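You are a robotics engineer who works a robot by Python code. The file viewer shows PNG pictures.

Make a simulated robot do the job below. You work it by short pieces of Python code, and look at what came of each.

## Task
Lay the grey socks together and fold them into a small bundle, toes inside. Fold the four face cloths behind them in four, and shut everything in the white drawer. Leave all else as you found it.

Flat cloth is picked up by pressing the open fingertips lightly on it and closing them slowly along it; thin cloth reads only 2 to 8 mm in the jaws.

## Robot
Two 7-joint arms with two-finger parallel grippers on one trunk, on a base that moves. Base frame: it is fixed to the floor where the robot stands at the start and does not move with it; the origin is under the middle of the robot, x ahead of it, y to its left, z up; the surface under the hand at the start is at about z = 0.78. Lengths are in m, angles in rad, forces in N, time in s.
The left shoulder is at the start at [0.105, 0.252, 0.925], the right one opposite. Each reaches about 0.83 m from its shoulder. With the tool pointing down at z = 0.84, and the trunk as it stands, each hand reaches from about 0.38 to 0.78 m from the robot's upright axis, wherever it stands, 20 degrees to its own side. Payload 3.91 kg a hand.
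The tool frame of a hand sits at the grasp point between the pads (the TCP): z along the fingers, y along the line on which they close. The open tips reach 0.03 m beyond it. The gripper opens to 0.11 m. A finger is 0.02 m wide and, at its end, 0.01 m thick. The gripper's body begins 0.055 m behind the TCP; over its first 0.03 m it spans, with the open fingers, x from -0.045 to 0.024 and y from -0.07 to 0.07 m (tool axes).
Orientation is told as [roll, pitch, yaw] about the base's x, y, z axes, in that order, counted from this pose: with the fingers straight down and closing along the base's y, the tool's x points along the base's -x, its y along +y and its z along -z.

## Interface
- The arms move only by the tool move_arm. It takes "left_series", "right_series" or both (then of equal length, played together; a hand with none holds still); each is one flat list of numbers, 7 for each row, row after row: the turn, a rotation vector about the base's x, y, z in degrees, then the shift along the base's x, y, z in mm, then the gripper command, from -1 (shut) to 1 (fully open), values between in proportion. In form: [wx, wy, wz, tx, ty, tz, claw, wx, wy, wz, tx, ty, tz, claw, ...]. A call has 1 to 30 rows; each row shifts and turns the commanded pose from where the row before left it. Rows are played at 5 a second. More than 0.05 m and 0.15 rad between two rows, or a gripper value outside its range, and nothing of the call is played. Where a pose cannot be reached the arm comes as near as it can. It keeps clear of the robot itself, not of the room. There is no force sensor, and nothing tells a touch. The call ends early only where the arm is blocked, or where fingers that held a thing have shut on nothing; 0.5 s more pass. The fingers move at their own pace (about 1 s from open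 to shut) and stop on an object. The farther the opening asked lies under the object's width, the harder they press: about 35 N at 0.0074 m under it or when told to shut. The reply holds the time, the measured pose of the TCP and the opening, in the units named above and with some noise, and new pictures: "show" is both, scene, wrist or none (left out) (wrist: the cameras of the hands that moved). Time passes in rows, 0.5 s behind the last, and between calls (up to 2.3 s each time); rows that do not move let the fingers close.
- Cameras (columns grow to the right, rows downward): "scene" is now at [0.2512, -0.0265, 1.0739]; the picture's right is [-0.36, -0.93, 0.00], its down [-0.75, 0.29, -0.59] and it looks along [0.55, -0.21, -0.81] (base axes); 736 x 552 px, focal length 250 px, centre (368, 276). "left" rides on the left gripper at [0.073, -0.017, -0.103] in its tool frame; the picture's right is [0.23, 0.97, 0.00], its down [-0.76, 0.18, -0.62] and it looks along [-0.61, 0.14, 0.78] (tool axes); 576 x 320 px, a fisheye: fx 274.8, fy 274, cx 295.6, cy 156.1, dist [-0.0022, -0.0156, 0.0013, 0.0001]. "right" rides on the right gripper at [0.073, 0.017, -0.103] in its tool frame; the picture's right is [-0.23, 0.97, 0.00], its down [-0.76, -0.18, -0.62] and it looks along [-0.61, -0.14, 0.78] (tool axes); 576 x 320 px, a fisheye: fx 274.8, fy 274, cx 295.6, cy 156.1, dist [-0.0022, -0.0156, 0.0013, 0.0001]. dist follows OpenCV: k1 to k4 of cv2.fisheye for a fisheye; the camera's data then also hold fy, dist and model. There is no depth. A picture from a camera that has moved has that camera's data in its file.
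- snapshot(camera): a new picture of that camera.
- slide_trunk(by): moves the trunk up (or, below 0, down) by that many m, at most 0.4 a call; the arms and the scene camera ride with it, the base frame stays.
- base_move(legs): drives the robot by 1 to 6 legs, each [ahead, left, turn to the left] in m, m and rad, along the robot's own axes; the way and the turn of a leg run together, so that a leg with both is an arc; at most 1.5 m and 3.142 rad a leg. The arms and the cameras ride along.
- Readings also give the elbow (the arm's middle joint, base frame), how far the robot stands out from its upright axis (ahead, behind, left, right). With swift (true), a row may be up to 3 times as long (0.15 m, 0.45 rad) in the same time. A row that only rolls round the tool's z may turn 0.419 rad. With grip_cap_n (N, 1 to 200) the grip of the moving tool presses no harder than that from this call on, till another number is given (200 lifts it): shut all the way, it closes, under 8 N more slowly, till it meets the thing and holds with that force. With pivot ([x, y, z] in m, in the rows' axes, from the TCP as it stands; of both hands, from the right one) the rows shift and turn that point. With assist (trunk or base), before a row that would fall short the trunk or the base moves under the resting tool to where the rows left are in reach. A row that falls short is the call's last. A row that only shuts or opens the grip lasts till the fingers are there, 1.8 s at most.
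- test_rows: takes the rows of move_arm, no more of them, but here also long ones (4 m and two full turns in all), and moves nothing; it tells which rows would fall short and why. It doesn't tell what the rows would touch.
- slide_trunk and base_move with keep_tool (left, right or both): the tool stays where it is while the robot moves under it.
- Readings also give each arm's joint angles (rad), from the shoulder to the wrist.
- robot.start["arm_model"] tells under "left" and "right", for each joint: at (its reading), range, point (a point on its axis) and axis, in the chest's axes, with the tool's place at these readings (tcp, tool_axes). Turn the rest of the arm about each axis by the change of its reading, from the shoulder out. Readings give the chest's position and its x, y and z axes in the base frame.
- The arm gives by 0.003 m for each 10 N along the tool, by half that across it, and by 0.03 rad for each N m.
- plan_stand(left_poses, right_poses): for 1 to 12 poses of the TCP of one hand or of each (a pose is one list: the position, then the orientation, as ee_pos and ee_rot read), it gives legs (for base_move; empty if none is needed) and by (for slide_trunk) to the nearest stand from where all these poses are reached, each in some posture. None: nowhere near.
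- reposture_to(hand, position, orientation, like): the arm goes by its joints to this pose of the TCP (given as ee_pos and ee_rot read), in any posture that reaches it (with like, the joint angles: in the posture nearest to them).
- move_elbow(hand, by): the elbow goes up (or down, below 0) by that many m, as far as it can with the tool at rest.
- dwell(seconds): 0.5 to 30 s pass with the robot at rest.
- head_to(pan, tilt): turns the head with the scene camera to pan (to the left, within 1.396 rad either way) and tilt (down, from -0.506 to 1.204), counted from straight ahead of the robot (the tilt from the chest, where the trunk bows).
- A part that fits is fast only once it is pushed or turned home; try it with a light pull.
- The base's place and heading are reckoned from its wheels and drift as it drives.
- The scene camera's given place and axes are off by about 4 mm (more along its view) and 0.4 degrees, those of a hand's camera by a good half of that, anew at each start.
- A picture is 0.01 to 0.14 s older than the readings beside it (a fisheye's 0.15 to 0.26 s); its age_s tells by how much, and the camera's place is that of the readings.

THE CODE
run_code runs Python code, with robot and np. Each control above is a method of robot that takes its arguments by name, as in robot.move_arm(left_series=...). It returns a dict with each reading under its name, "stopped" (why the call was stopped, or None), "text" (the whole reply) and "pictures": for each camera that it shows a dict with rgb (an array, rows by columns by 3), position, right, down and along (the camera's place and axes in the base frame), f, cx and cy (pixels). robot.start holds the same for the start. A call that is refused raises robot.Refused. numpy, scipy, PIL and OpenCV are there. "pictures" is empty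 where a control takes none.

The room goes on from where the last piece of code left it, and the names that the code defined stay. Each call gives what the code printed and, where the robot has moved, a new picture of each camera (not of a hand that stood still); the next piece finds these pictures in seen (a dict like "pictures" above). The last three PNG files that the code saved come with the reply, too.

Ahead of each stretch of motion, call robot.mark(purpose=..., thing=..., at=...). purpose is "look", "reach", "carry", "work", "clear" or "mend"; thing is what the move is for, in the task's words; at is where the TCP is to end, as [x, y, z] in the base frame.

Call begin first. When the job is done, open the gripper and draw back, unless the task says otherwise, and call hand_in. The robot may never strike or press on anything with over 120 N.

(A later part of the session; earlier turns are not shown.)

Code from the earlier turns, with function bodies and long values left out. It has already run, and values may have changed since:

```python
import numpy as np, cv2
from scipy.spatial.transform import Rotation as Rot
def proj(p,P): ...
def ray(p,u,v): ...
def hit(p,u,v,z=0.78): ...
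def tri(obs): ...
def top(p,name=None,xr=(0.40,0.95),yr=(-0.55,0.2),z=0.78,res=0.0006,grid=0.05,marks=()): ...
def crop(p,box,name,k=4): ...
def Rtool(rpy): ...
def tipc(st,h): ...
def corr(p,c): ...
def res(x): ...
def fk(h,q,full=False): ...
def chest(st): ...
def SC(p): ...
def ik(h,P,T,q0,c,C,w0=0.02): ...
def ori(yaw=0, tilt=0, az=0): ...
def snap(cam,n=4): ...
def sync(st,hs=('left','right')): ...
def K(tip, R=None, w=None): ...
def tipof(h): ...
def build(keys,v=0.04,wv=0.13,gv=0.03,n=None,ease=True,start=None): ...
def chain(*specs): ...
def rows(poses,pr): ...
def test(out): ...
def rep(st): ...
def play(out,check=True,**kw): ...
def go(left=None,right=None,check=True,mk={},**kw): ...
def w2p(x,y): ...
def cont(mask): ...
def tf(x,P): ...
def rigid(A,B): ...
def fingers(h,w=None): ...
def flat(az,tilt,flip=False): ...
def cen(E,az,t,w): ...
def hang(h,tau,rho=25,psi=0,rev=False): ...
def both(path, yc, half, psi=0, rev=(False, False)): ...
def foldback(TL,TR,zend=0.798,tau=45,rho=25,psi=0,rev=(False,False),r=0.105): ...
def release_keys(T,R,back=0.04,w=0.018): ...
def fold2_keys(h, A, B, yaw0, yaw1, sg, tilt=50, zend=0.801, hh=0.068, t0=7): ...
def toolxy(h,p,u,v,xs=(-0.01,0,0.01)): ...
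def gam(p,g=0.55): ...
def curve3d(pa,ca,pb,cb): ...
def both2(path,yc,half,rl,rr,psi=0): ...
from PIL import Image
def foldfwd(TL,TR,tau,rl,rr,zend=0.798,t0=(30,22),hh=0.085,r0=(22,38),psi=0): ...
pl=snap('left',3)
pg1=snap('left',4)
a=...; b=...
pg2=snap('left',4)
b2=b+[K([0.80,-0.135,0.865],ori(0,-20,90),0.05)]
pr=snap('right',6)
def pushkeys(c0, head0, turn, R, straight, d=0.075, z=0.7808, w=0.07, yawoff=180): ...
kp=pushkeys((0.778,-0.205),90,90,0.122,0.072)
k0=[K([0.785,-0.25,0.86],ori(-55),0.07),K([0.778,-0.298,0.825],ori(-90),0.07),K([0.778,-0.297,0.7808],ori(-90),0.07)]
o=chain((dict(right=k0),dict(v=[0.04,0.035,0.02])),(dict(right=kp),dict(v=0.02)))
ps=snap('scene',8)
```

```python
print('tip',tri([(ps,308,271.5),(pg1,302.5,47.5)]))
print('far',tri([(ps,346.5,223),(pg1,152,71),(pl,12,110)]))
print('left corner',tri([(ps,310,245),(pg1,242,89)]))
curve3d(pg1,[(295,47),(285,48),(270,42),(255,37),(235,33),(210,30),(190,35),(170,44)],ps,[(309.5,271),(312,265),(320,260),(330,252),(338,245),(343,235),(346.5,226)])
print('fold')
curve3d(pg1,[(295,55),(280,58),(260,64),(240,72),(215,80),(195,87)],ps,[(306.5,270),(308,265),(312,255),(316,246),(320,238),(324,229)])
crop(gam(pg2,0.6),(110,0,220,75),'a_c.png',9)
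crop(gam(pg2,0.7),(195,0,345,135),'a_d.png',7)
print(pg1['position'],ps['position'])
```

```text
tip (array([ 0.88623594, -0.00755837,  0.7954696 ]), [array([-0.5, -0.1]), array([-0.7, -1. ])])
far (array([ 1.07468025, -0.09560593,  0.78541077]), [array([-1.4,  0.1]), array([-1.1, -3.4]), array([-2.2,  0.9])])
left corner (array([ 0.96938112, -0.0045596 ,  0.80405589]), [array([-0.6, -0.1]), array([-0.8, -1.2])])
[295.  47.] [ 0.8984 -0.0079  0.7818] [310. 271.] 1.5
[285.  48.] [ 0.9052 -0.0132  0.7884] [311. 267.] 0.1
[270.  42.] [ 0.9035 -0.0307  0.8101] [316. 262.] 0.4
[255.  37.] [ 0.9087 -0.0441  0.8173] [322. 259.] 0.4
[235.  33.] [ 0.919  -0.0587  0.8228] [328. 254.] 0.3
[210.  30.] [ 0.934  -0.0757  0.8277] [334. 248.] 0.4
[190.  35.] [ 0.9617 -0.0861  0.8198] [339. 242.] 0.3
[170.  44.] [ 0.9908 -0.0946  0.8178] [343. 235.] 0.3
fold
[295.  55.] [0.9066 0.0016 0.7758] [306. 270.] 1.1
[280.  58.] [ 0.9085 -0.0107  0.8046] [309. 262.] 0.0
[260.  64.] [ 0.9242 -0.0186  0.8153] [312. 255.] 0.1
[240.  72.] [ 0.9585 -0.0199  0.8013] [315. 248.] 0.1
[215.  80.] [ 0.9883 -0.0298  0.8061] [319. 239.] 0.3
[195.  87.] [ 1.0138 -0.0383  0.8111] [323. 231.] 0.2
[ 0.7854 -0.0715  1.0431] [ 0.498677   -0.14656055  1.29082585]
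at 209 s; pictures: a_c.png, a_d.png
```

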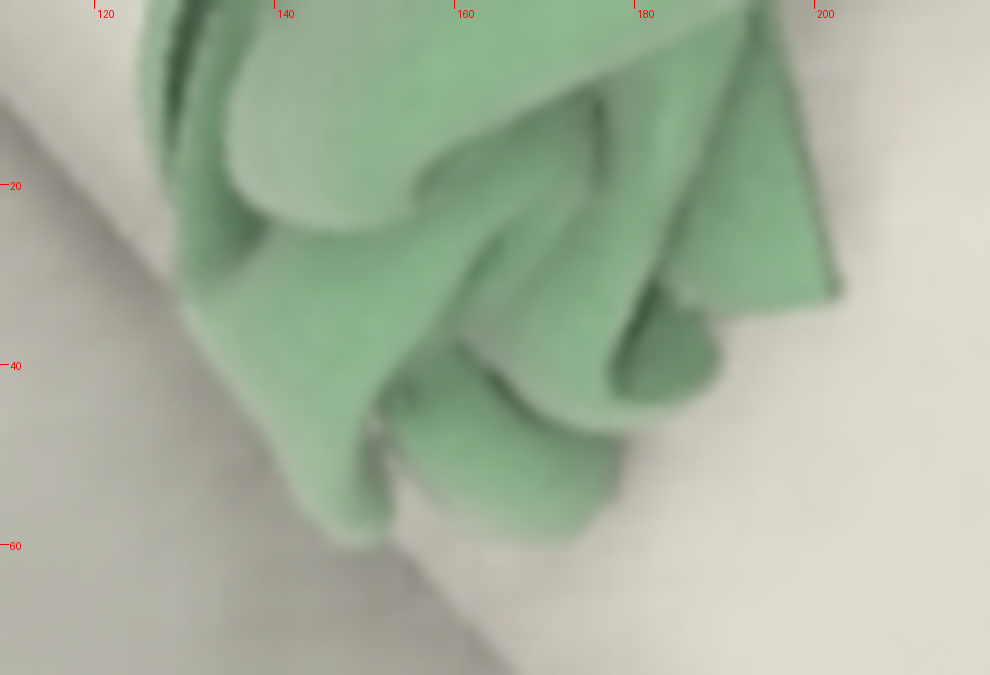

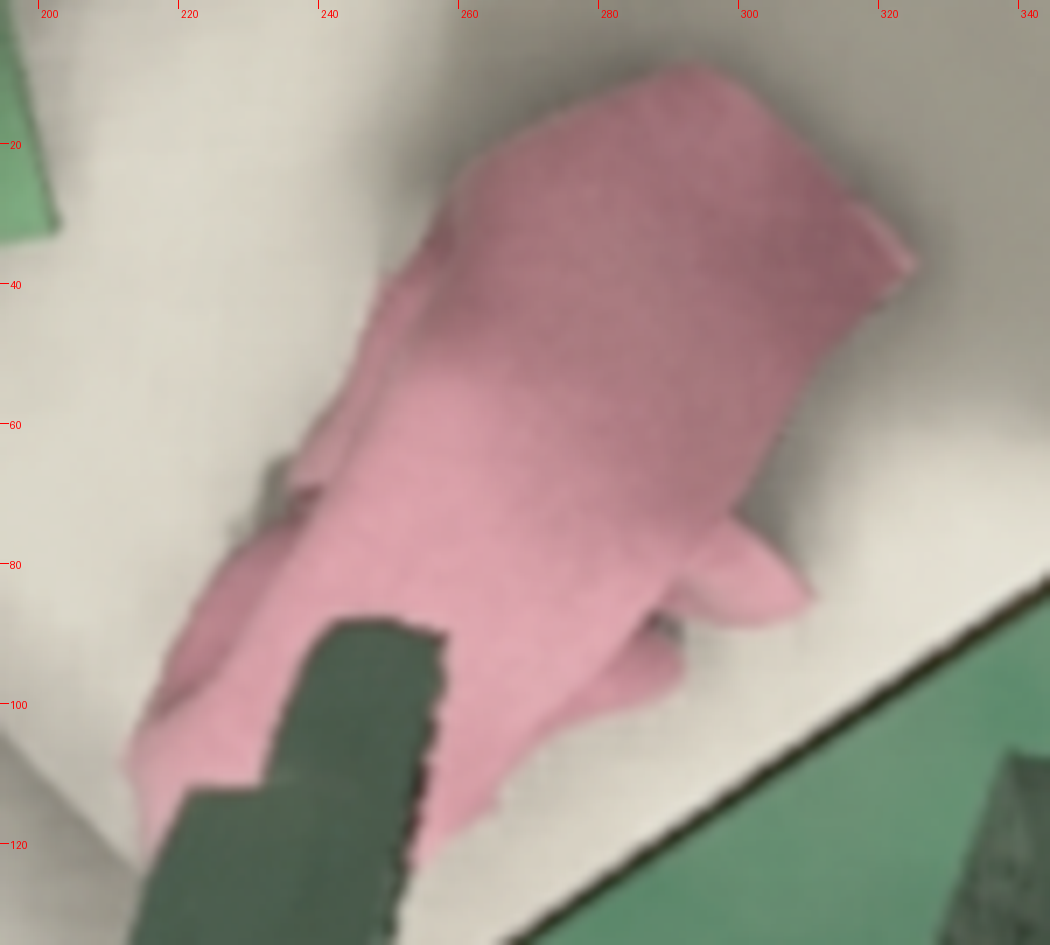

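```python
robot.mark(purpose='reach',thing='green face cloth',at=[0.83,-0.015,0.86])
go(right=[K([0.68,-0.083,0.795],ori(0,3,0),0.07),K([0.77,-0.05,0.835],ori(5,18,5),0.055),K([0.84,-0.02,0.835],ori(10,28,10),0.045)],v=[0.025,0.04,0.035])
pr=snap('right',6);ps=snap('scene',4);pg3=pr
Image.fromarray(gam(pr,0.7)['rgb']).resize((1152,640),Image.LANCZOS).save('a_right.png')
```

```text
test 7 rows: every row is in reach
left tip [0.8595 0.1299 0.9412] err mm [-0.5 -0.1  1.2] rot err [-0.1  0.1  0. ] w 0.0429 q [ 2.1   1.05 -1.59  1.85 -1.58  1.28 -1.74] elb [0.58 0.38 1.14]
right tip [ 0.8388 -0.0196  0.8369] err mm [-1.1  0.3  1.9] rot err [0.1 0.1 0.3] w 0.0442 q [ 2.05 -0.13 -1.89  1.43 -2.04  1.18 -1.62] elb [ 0.69 -0.33  1.12]
clock 210.7 chest [0.3537, -0.1379, 1.1426] stopped None
at 211 s; pictures: scene, right, a_right.png
```

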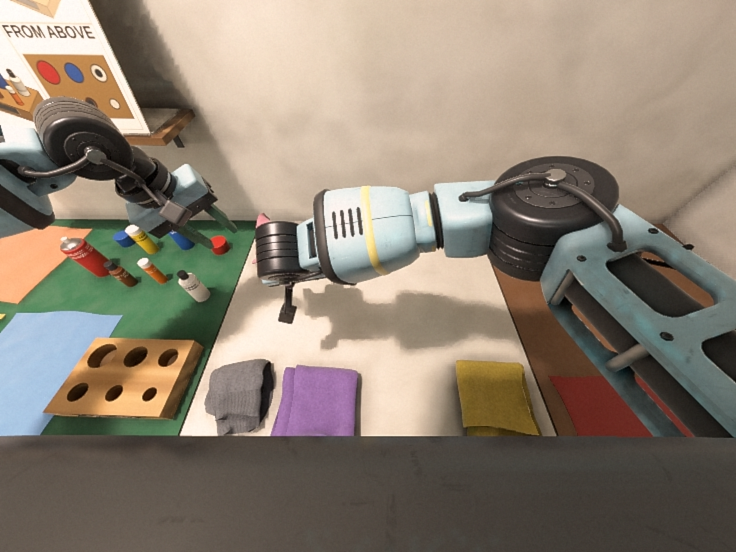

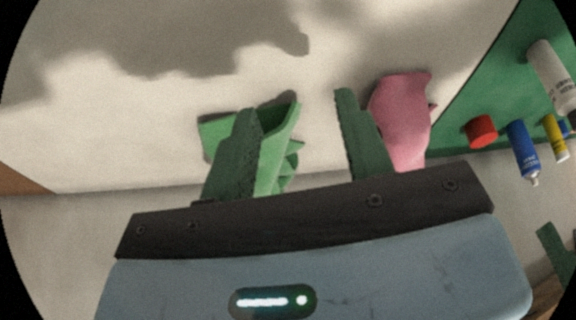

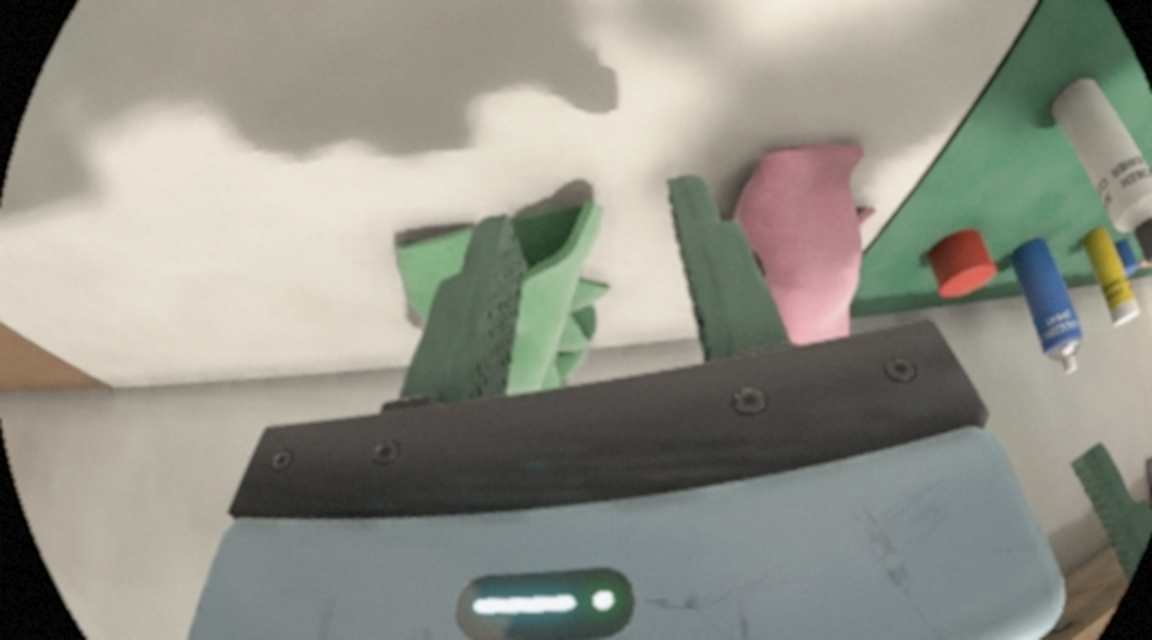

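```python
pr=snap('right',16);pg3=pr
crop(gam(pr,0.65),(235,80,325,170),'a_c.png',11)
crop(gam(pg1,0.65),(240,20,320,80),'a_d.png',12)
print('tip',tri([(pr,297,103),(pg1,302.5,47.5)]))
print('left corner',tri([(pr,304,143.5),(pg1,242,89),(pg2,203,32)]))
print(pr['position'])
```

```text
tip (array([ 0.88255132, -0.01181134,  0.8020217 ]), [array([4.8, 1.2]), array([-1.4, -3.6])])
left corner (array([9.86610878e-01, 3.99239728e-04, 7.81173976e-01]), [array([ 6.7, -2.7]), array([-1.3, -2.2]), array([-4.1, -1.1])])
[ 0.7115 -0.0255  0.92  ]
at 211 s; pictures: a_c.png, a_d.png
```

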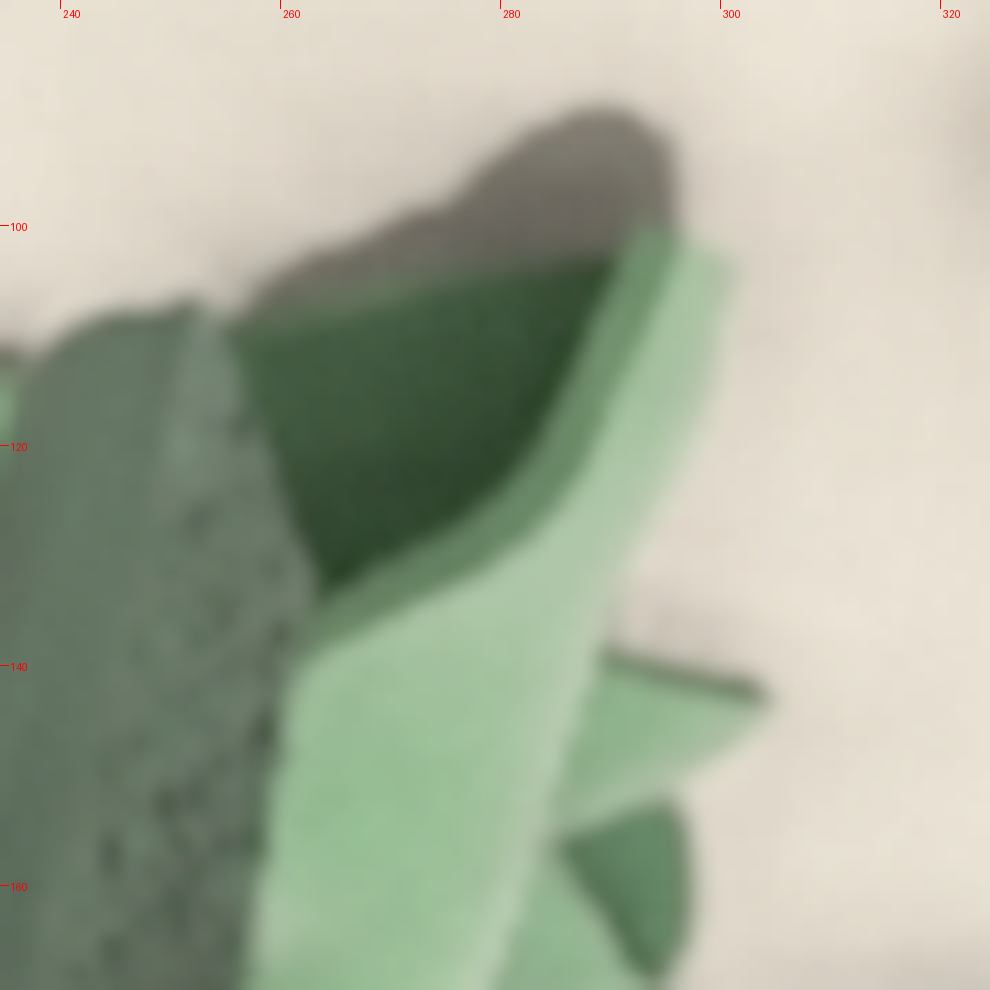

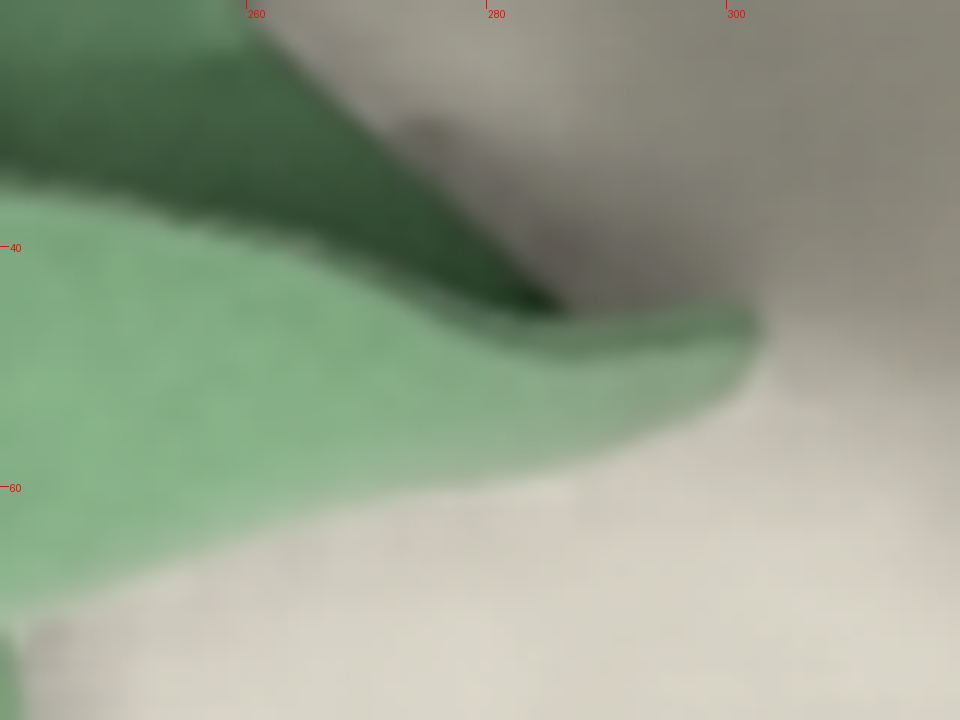

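```python
robot.mark(purpose='reach',thing='green face cloth',at=[0.85,0.0,0.83])
kl=[K([0.85,0.11,0.92],ori(75,22,-25),0.04),K([0.845,0.06,0.885],ori(120,36,-20),0.036),K([0.862,0.003,0.825],ori(162,48,-18),0.032)]
kr=[K([0.83,-0.13,0.87],ori(-10,22,15),0.045),K([0.84,-0.21,0.89],ori(-35,20,25),0.045),K([0.85,-0.24,0.90],ori(-55,22,30),0.045)]
go(left=kl,right=kr,wv=0.145)
pl=snap('left',8);ps=snap('scene',4);pg4=pl
Image.fromarray(gam(pl,0.7)['rgb']).resize((1152,640),Image.LANCZOS).save('a_left.png')
top(gam(pl,0.7),'a_c.png',xr=(0.82,1.1),yr=(-0.15,0.08),z=0.795,res=0.0003,grid=0.02)
```

```text
test 17 rows: every row is in reach
left tip [0.8609 0.0035 0.8253] err mm [-1.1  0.5  0.3] rot err [ 0.   0.1 -0.1] w 0.0339 q [ 1.49  0.85 -1.46  2.1  -2.8   1.08  1.2 ] elb [0.59 0.34 1.01]
right tip [ 0.8484 -0.2402  0.9016] err mm [-1.7 -0.2  1.6] rot err [-0.1 -0.1  0.1] w 0.0442 q [ 2.05  0.6  -1.67  1.87 -1.87  1.2  -0.87] elb [ 0.65 -0.56  1.13]
clock 214.6 chest [0.3534, -0.1378, 1.1436] stopped None
at 215 s; pictures: scene, right, left, a_left.png, a_c.png
```

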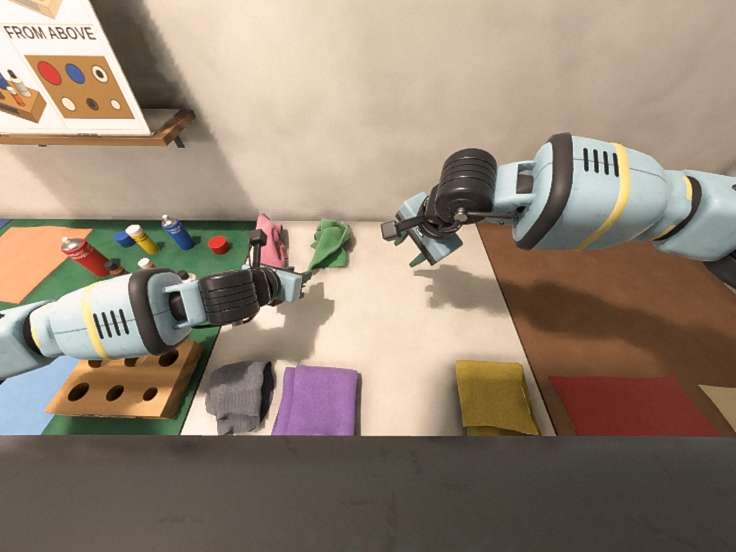

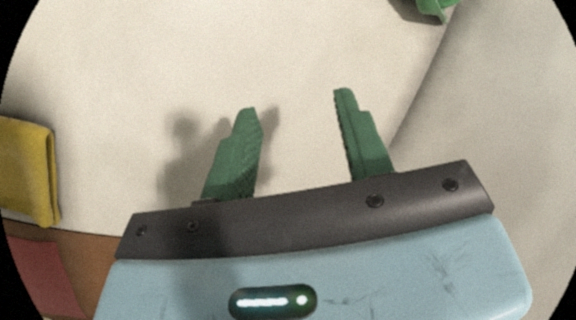

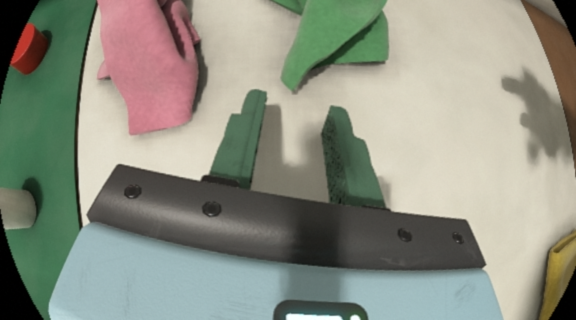

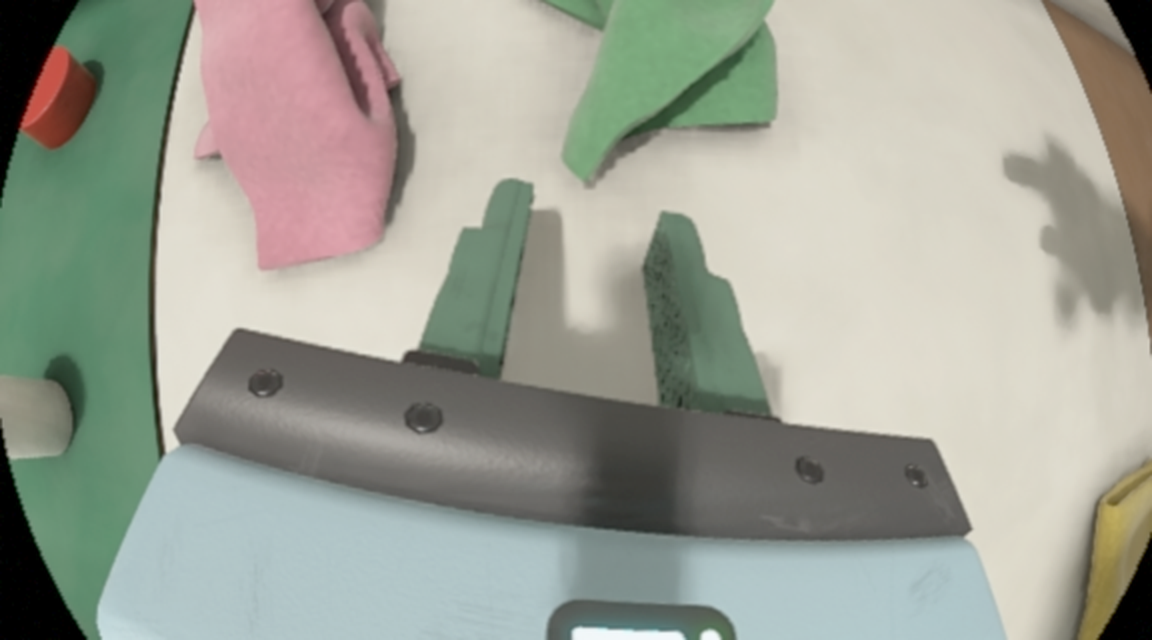

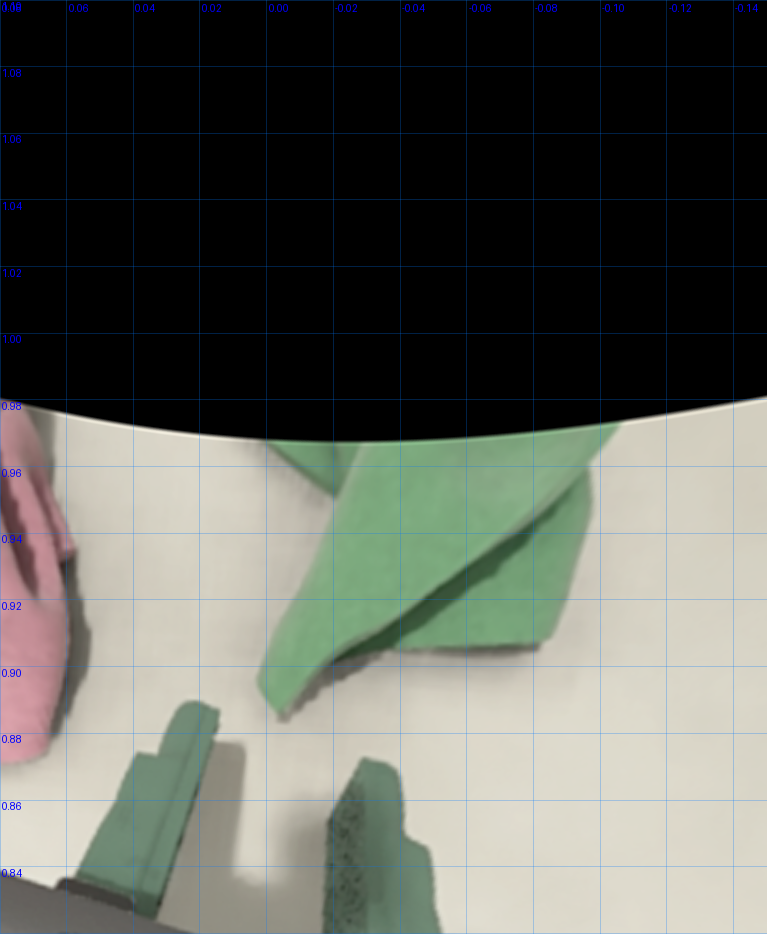

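```python
crop(gam(pl,0.7),(260,30,360,110),'a_c.png',10)
print('tip',tri([(pl,293.5,91),(pg1,302.5,47.5)]))
print('tip',tri([(pl,293.5,91),(pg3,295,101)]))
print('2nd',tri([(pl,282,79),(pg3,301,104)]))
curve3d(pl,[(300,80),(310,68),(325,58),(345,42)],pg3,[(294,101),(289,114),(283,126),(274,132),(262,139)])
print(pl['position'])
for z in (0.78,0.79,0.80): print(z,hit(pl,293.5,91,z),hit(pg3,295,101,z),hit(pg1,302.5,47.5,z))
```

```text
tip (array([ 0.88728576, -0.00531553,  0.79177225]), [array([-0. , -0.7]), array([ 0.4, -0.2])])
tip (array([ 0.8893361 , -0.01101923,  0.79073039]), [array([ 7.2, -3.4]), array([ 6.2, -3.5])])
2nd (array([ 0.9017523 , -0.00542365,  0.78560624]), [array([ 7.2, -3.5]), array([ 6.1, -3.4])])
[300.  80.] [ 0.8982 -0.0148  0.786 ] [294. 101.] 4.1
[310.  68.] [ 0.9037 -0.0202  0.7921] [291. 110.] 0.0
[325.  58.] [ 0.904  -0.0277  0.8064] [283. 126.] 0.1
[345.  42.] [ 0.9154 -0.0445  0.8092] [264. 138.] 0.1
[0.819  0.0346 0.9678]
0.78 [ 0.8912889  -0.00791863  0.78      ] [ 0.90838395 -0.01524064  0.78      ] [ 0.89261543 -0.00218757  0.78      ]
0.79 [ 0.88743965 -0.00565459  0.79      ] [ 0.89432081 -0.01597345  0.79      ] [ 0.88854034 -0.00482202  0.79      ]
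0.8 [ 0.8835904  -0.00339055  0.8       ] [ 0.88025767 -0.01670626  0.8       ] [ 0.88446526 -0.00745647  0.8       ]
at 215 s; pictures: a_c.png
```

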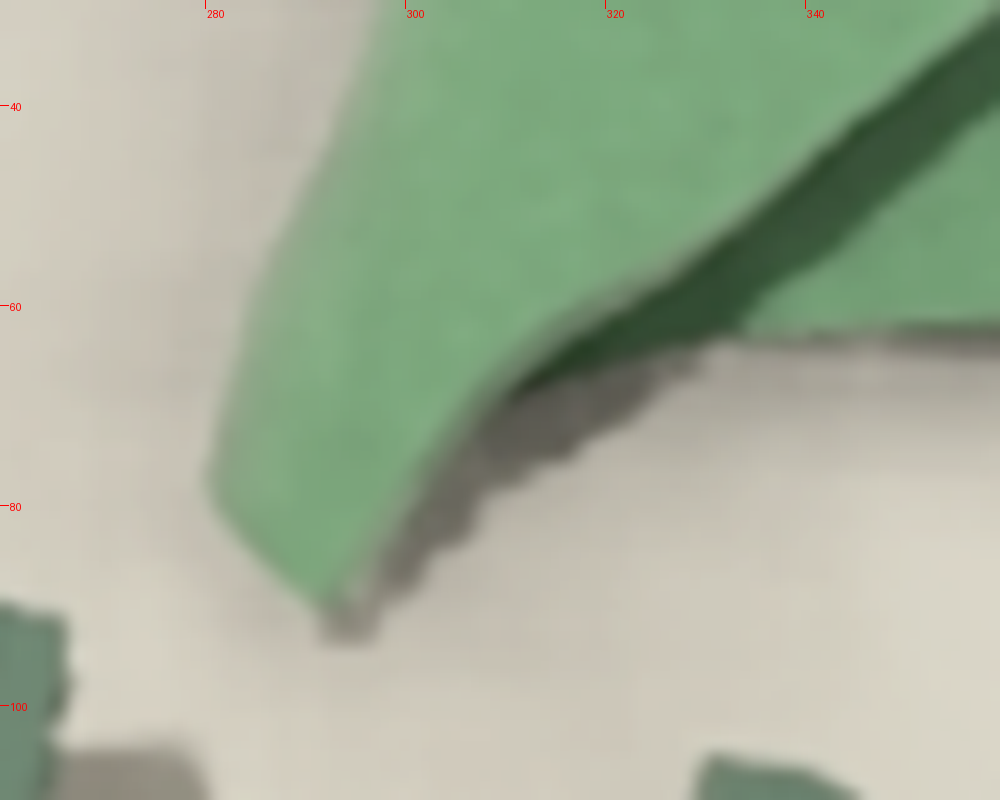

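```python
def roll(R,d): return R@Rot.from_euler('z',d,degrees=True).as_matrix()
Rg=ori(162,50,-18)
for d in (15,-15):
    y=roll(Rg,d)[:,1];print(d,y*np.sign(y[1]))
d=15 if (roll(Rg,15)[:,1]*np.sign(roll(Rg,15)[1,1]))[2]>0 else -15
Rg=roll(Rg,d)
robot.mark(purpose='reach',thing='green face cloth',at=[0.894,-0.004,0.811])
go(left=[K([0.884,-0.002,0.796],Rg,0.032),K([0.917,-0.012,0.7925],Rg,0.032)],v=[0.018,0.012])
print(np.round(fingers('left'),4))
pl=snap('left',4)
crop(gam(pl,0.7),(200,0,400,200),'a_c.png',5)
```

```text
15 [0.45671066 0.86724023 0.19826689]
-15 [ 0.14026434  0.97005987 -0.19826689]
test 6 rows: every row is in reach
left tip [ 0.915  -0.0111  0.7962] err mm [-1.8  0.9  3.9] rot err [-0.3  0.7  0.3] w 0.0339 q [ 1.32  0.71 -1.25  1.86 -2.83  0.99  0.75] elb [0.59 0.3  0.96]
right tip [ 0.8486 -0.24    0.9016] err mm [-1.5  0.   1.6] rot err [-0.2 -0.2  0.1] w 0.0442 q [ 2.05  0.6  -1.66  1.87 -1.86  1.2  -0.88] elb [ 0.65 -0.56  1.13]
clock 216.3 chest [0.3536, -0.1378, 1.1429] stopped None
[[ 0.9192  0.0063  0.7883]
 [ 0.9238  0.0149  0.7903]
 [ 0.9046 -0.0215  0.7819]
 [ 0.9    -0.0302  0.7799]
 [ 0.9294 -0.0025  0.8031]
 [ 0.934   0.0062  0.8051]
 [ 0.9148 -0.0303  0.7967]
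 [ 0.9102 -0.0389  0.7947]]
at 216 s; pictures: scene, left, a_c.png
```

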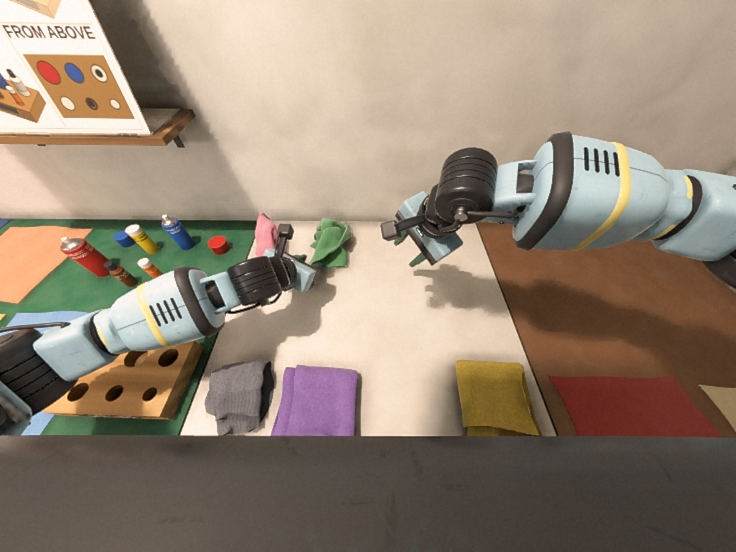

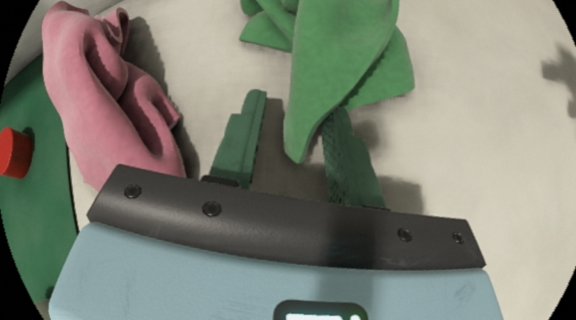

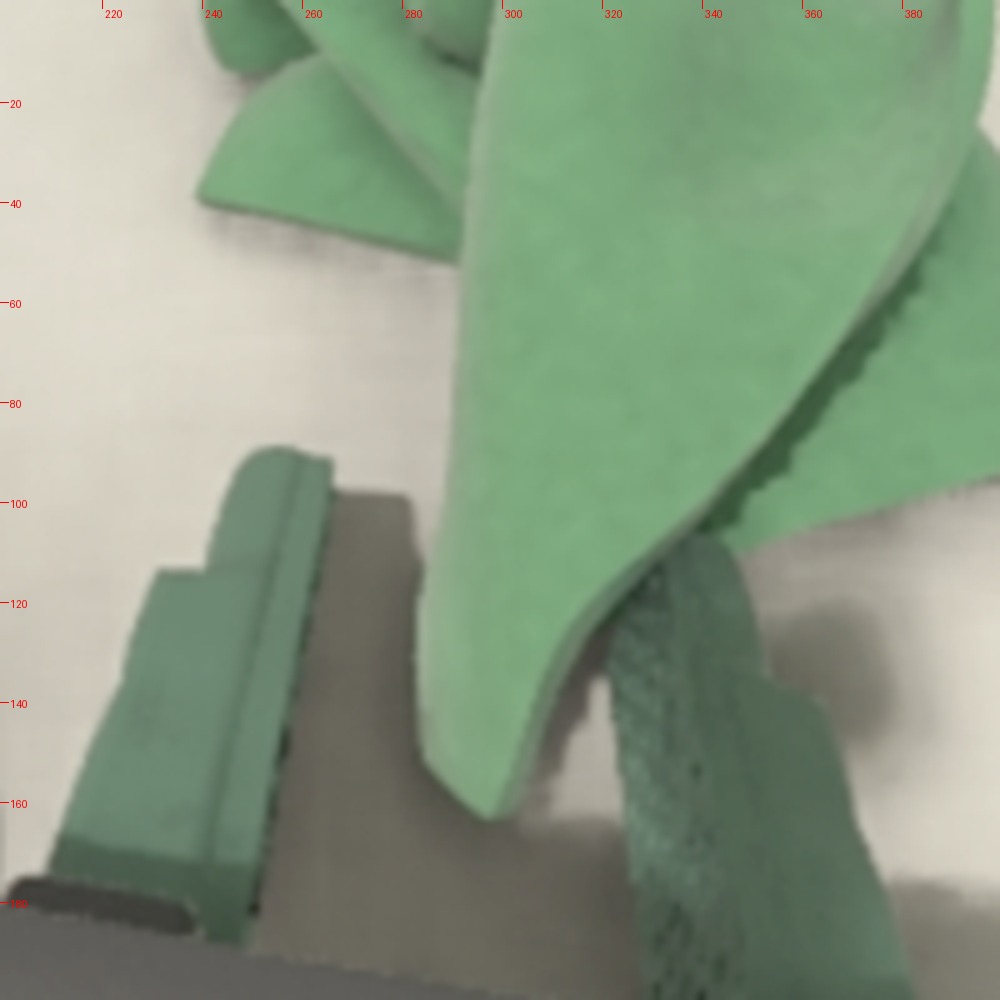

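```python
play(chain((dict(left=[K([0.922,-0.011,0.793],Rg,0.022)]),dict(n=2,ease=False)),(dict(left=[K([0.924,-0.012,0.791],Rg,0.0)]),dict(n=4,ease=False))))
pl=snap('left',4)
crop(gam(pl,0.7),(200,0,400,200),'a_c.png',5)
```

```text
test 6 rows: every row is in reach
left tip [ 0.922  -0.0119  0.7946] err mm [-1.8  0.1  3.8] rot err [-0.3  0.7  0.3] w 0.0029 q [ 1.32  0.7  -1.24  1.83 -2.82  0.97  0.74] elb [0.6  0.3  0.96]
right tip [ 0.8486 -0.2401  0.9015] err mm [-1.5 -0.1  1.5] rot err [-0.2 -0.2  0.1] w 0.0442 q [ 2.05  0.6  -1.66  1.87 -1.86  1.2  -0.88] elb [ 0.65 -0.56  1.13]
clock 218.5 chest [0.3536, -0.1378, 1.1428] stopped None
at 219 s; pictures: scene, left, a_c.png
```

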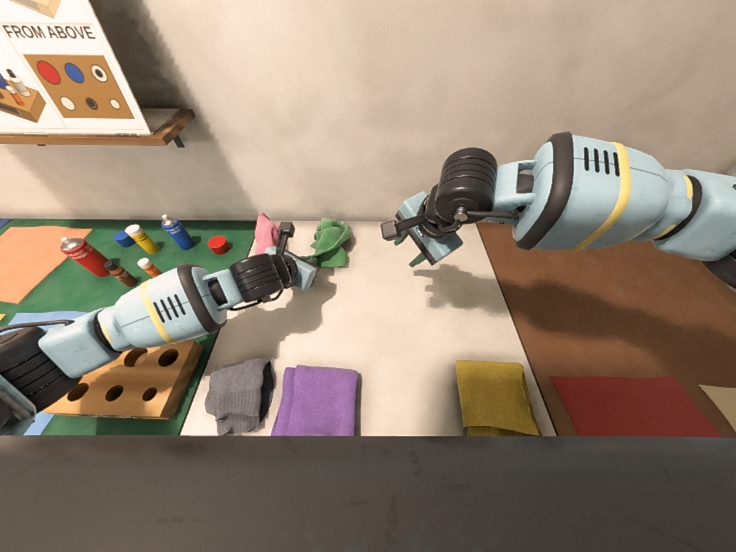

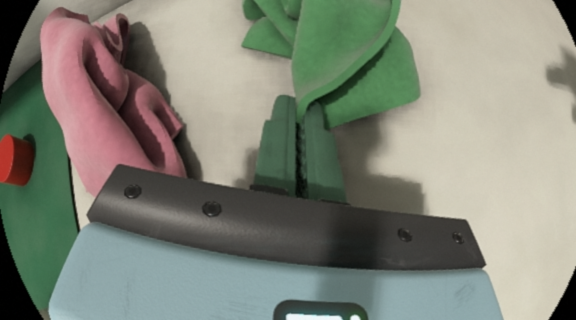

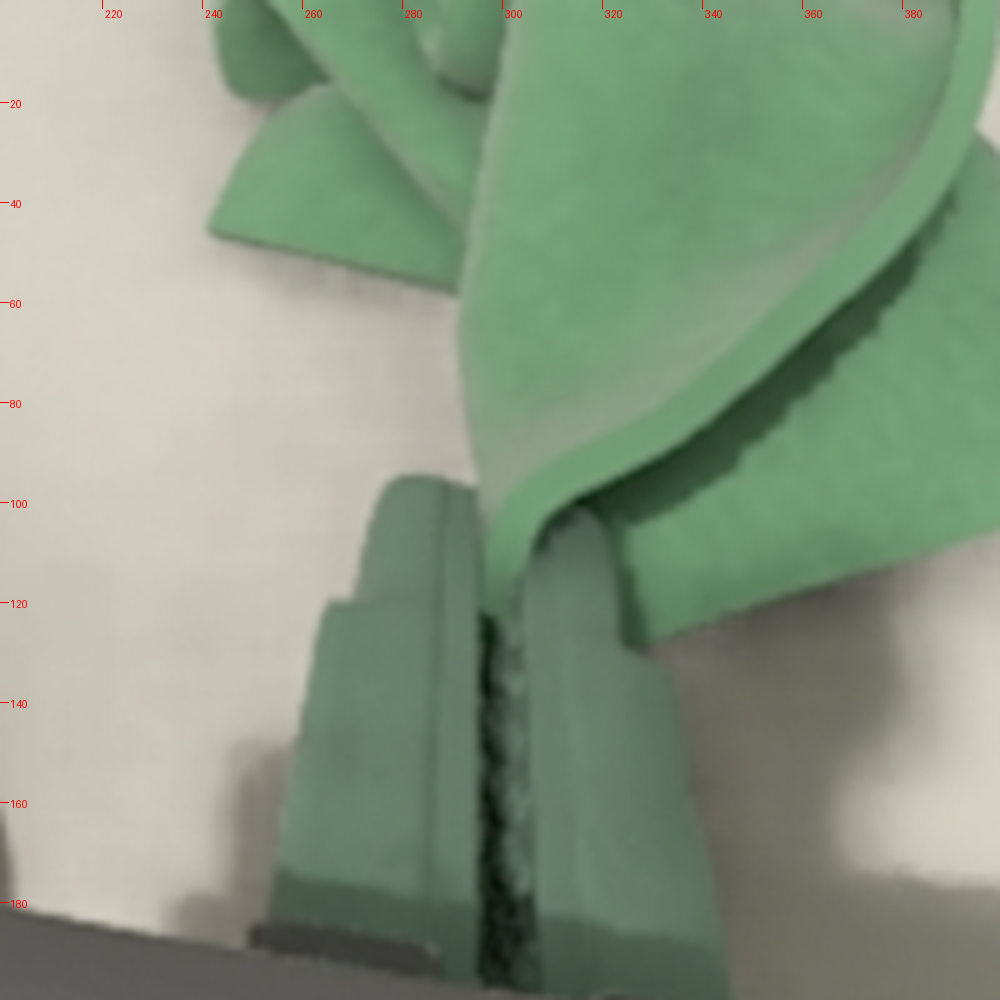

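```python
robot.mark(purpose='work',thing='green face cloth',at=[0.745,-0.04,0.89])
kl=[K([0.895,-0.02,0.82],roll(ori(158,46,-22),10)),K([0.82,-0.04,0.855],roll(ori(148,40,-32),4)),K([0.76,-0.05,0.865],ori(140,36,-40))]
go(left=kl,v=[0.02,0.03,0.03])
ps=snap('scene',6);pl=snap('left',4);pr=snap('right',4)
crop(gam(ps,0.7),(280,210,420,330),'a_c.png',8)
Image.fromarray(gam(pr,0.7)['rgb']).resize((1152,640),Image.LANCZOS).save('a_right.png')
```

```text
test 8 rows: every row is in reach
left tip [ 0.7583 -0.0493  0.8685] err mm [-1.5  0.7  3.6] rot err [-0.3  0.7  0.7] w 0.0029 q [ 1.43  0.82 -1.22  2.34 -2.37  1.3   0.78] elb [0.59 0.33 1.  ]
right tip [ 0.8486 -0.2401  0.9016] err mm [-1.5 -0.1  1.6] rot err [-0.2 -0.2  0.1] w 0.0442 q [ 2.05  0.6  -1.66  1.88 -1.86  1.2  -0.88] elb [ 0.65 -0.56  1.13]
clock 220.6 chest [0.3537, -0.1379, 1.1423] stopped None
at 221 s; pictures: scene, left, a_c.png, a_right.png
```

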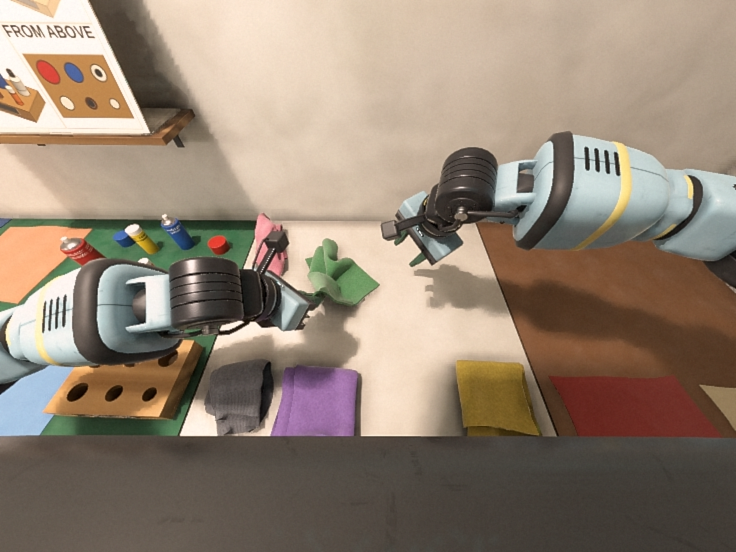

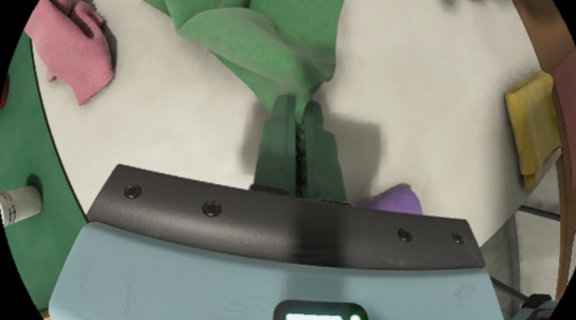

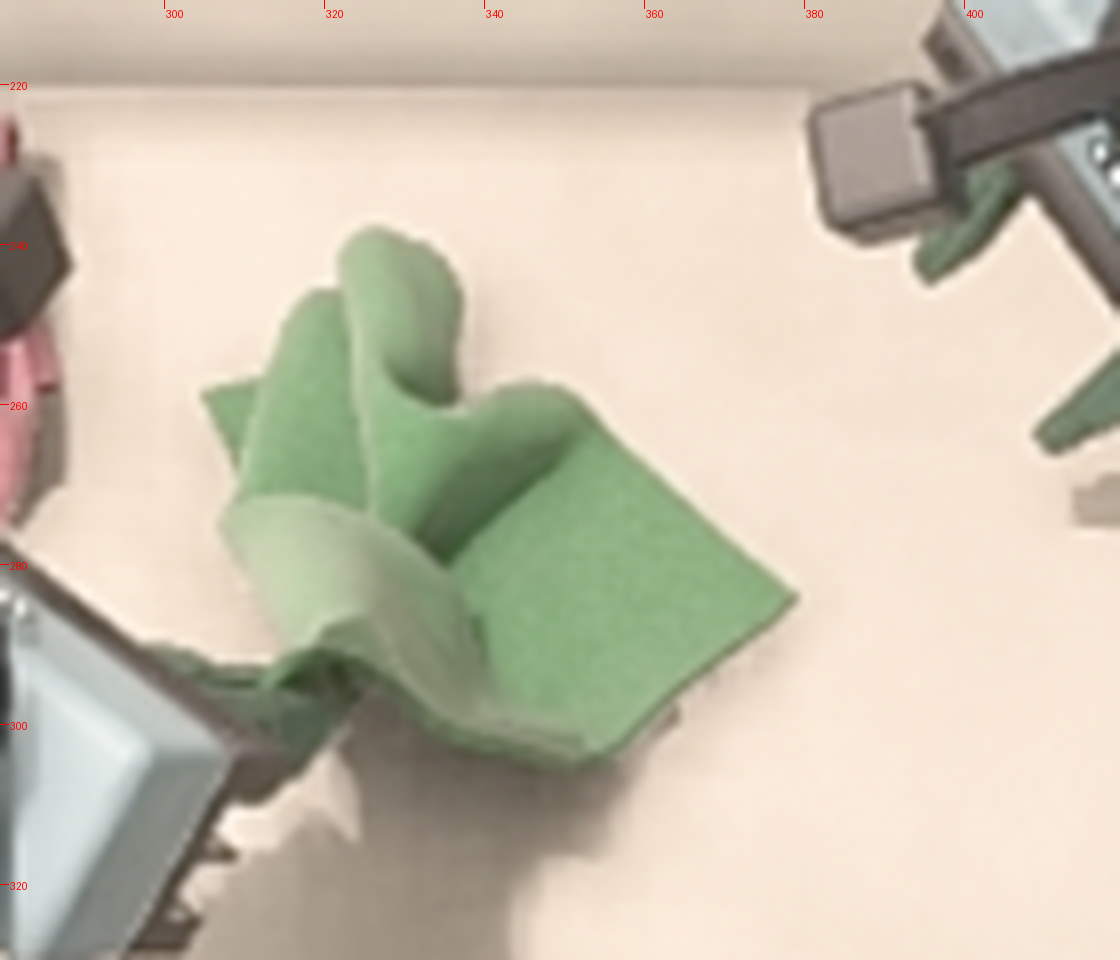

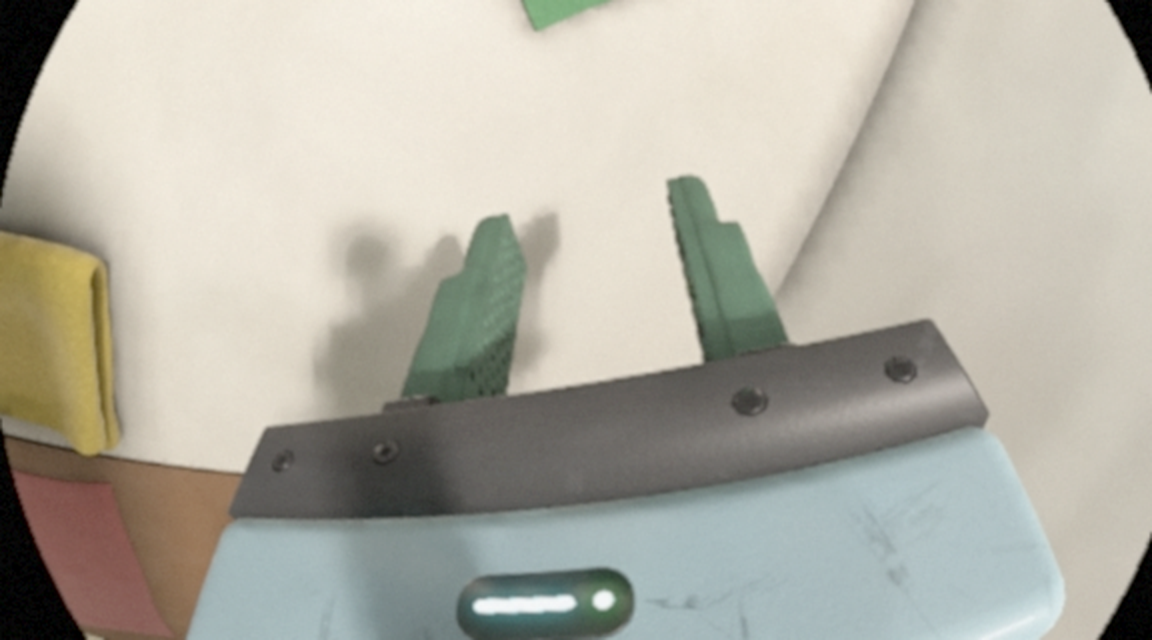

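```python
pl=snap('left',12);ps=snap('scene',12)
crop(gam(pl,0.75),(140,0,360,140),'a_c.png',5)
crop(gam(ps,0.75),(300,260,385,315),'a_d.png',13)
top(gam(ps,0.8),'a_scene.png',xr=(0.7,1.02),yr=(-0.25,0.07),z=0.781,res=0.0004,grid=0.02)
```

```text
at 221 s; pictures: a_c.png, a_d.png, a_scene.png
```

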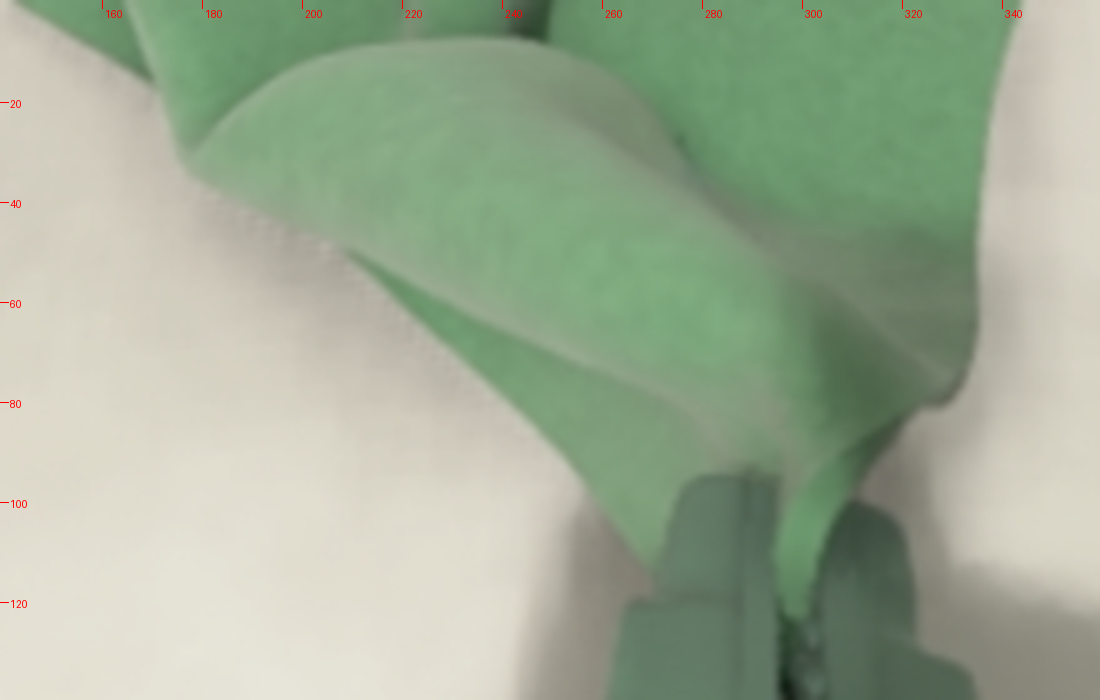

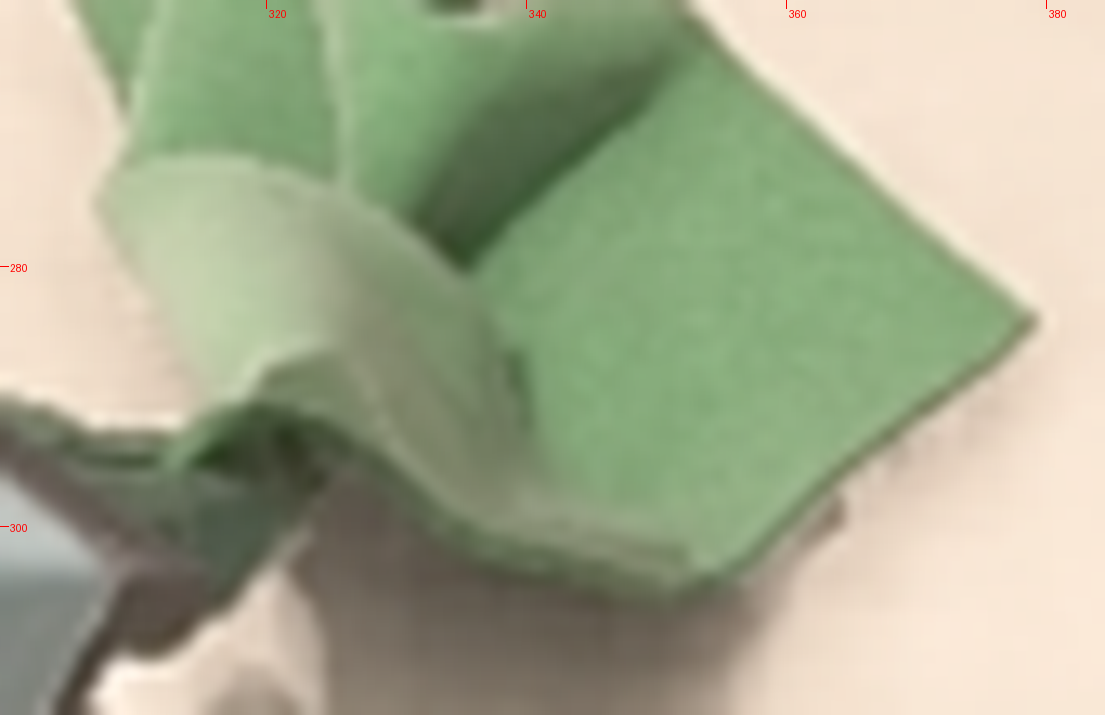

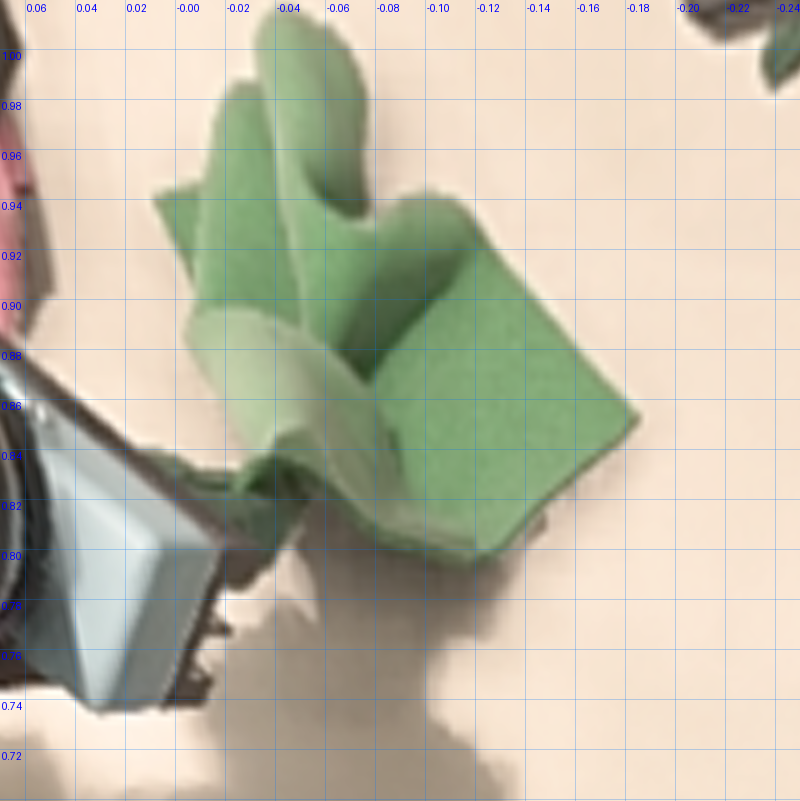

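```python
robot.mark(purpose='reach',thing='green face cloth',at=[0.853,-0.172,0.81])
Rc=ori(-3,5,87)
go(right=[K([0.852,-0.195,0.86],ori(-22,10,55),0.044),K([0.853,-0.173,0.815],Rc,0.044)],v=0.03,wv=0.145)
pr=snap('right',6)
top(gam(pr,0.8),'a_c.png',xr=(0.78,0.94),yr=(-0.24,-0.08),z=0.781,res=0.0002,grid=0.01)
```

```text
test 8 rows: every row is in reach
left tip [ 0.7586 -0.0494  0.8686] err mm [-1.2  0.6  3.7] rot err [-0.3  0.7  0.7] w 0.0029 q [ 1.43  0.82 -1.22  2.34 -2.37  1.3   0.78] elb [0.59 0.33 1.  ]
right tip [ 0.851  -0.1728  0.816 ] err mm [-1.9  0.1  1. ] rot err [0.1 0.3 0.1] w 0.0442 q [ 1.95  0.24 -1.74  1.37 -1.58  1.29 -1.99] elb [ 0.69 -0.45  1.1 ]
clock 223.0 chest [0.3537, -0.1379, 1.1422] stopped None
at 223 s; pictures: scene, right, a_c.png
```

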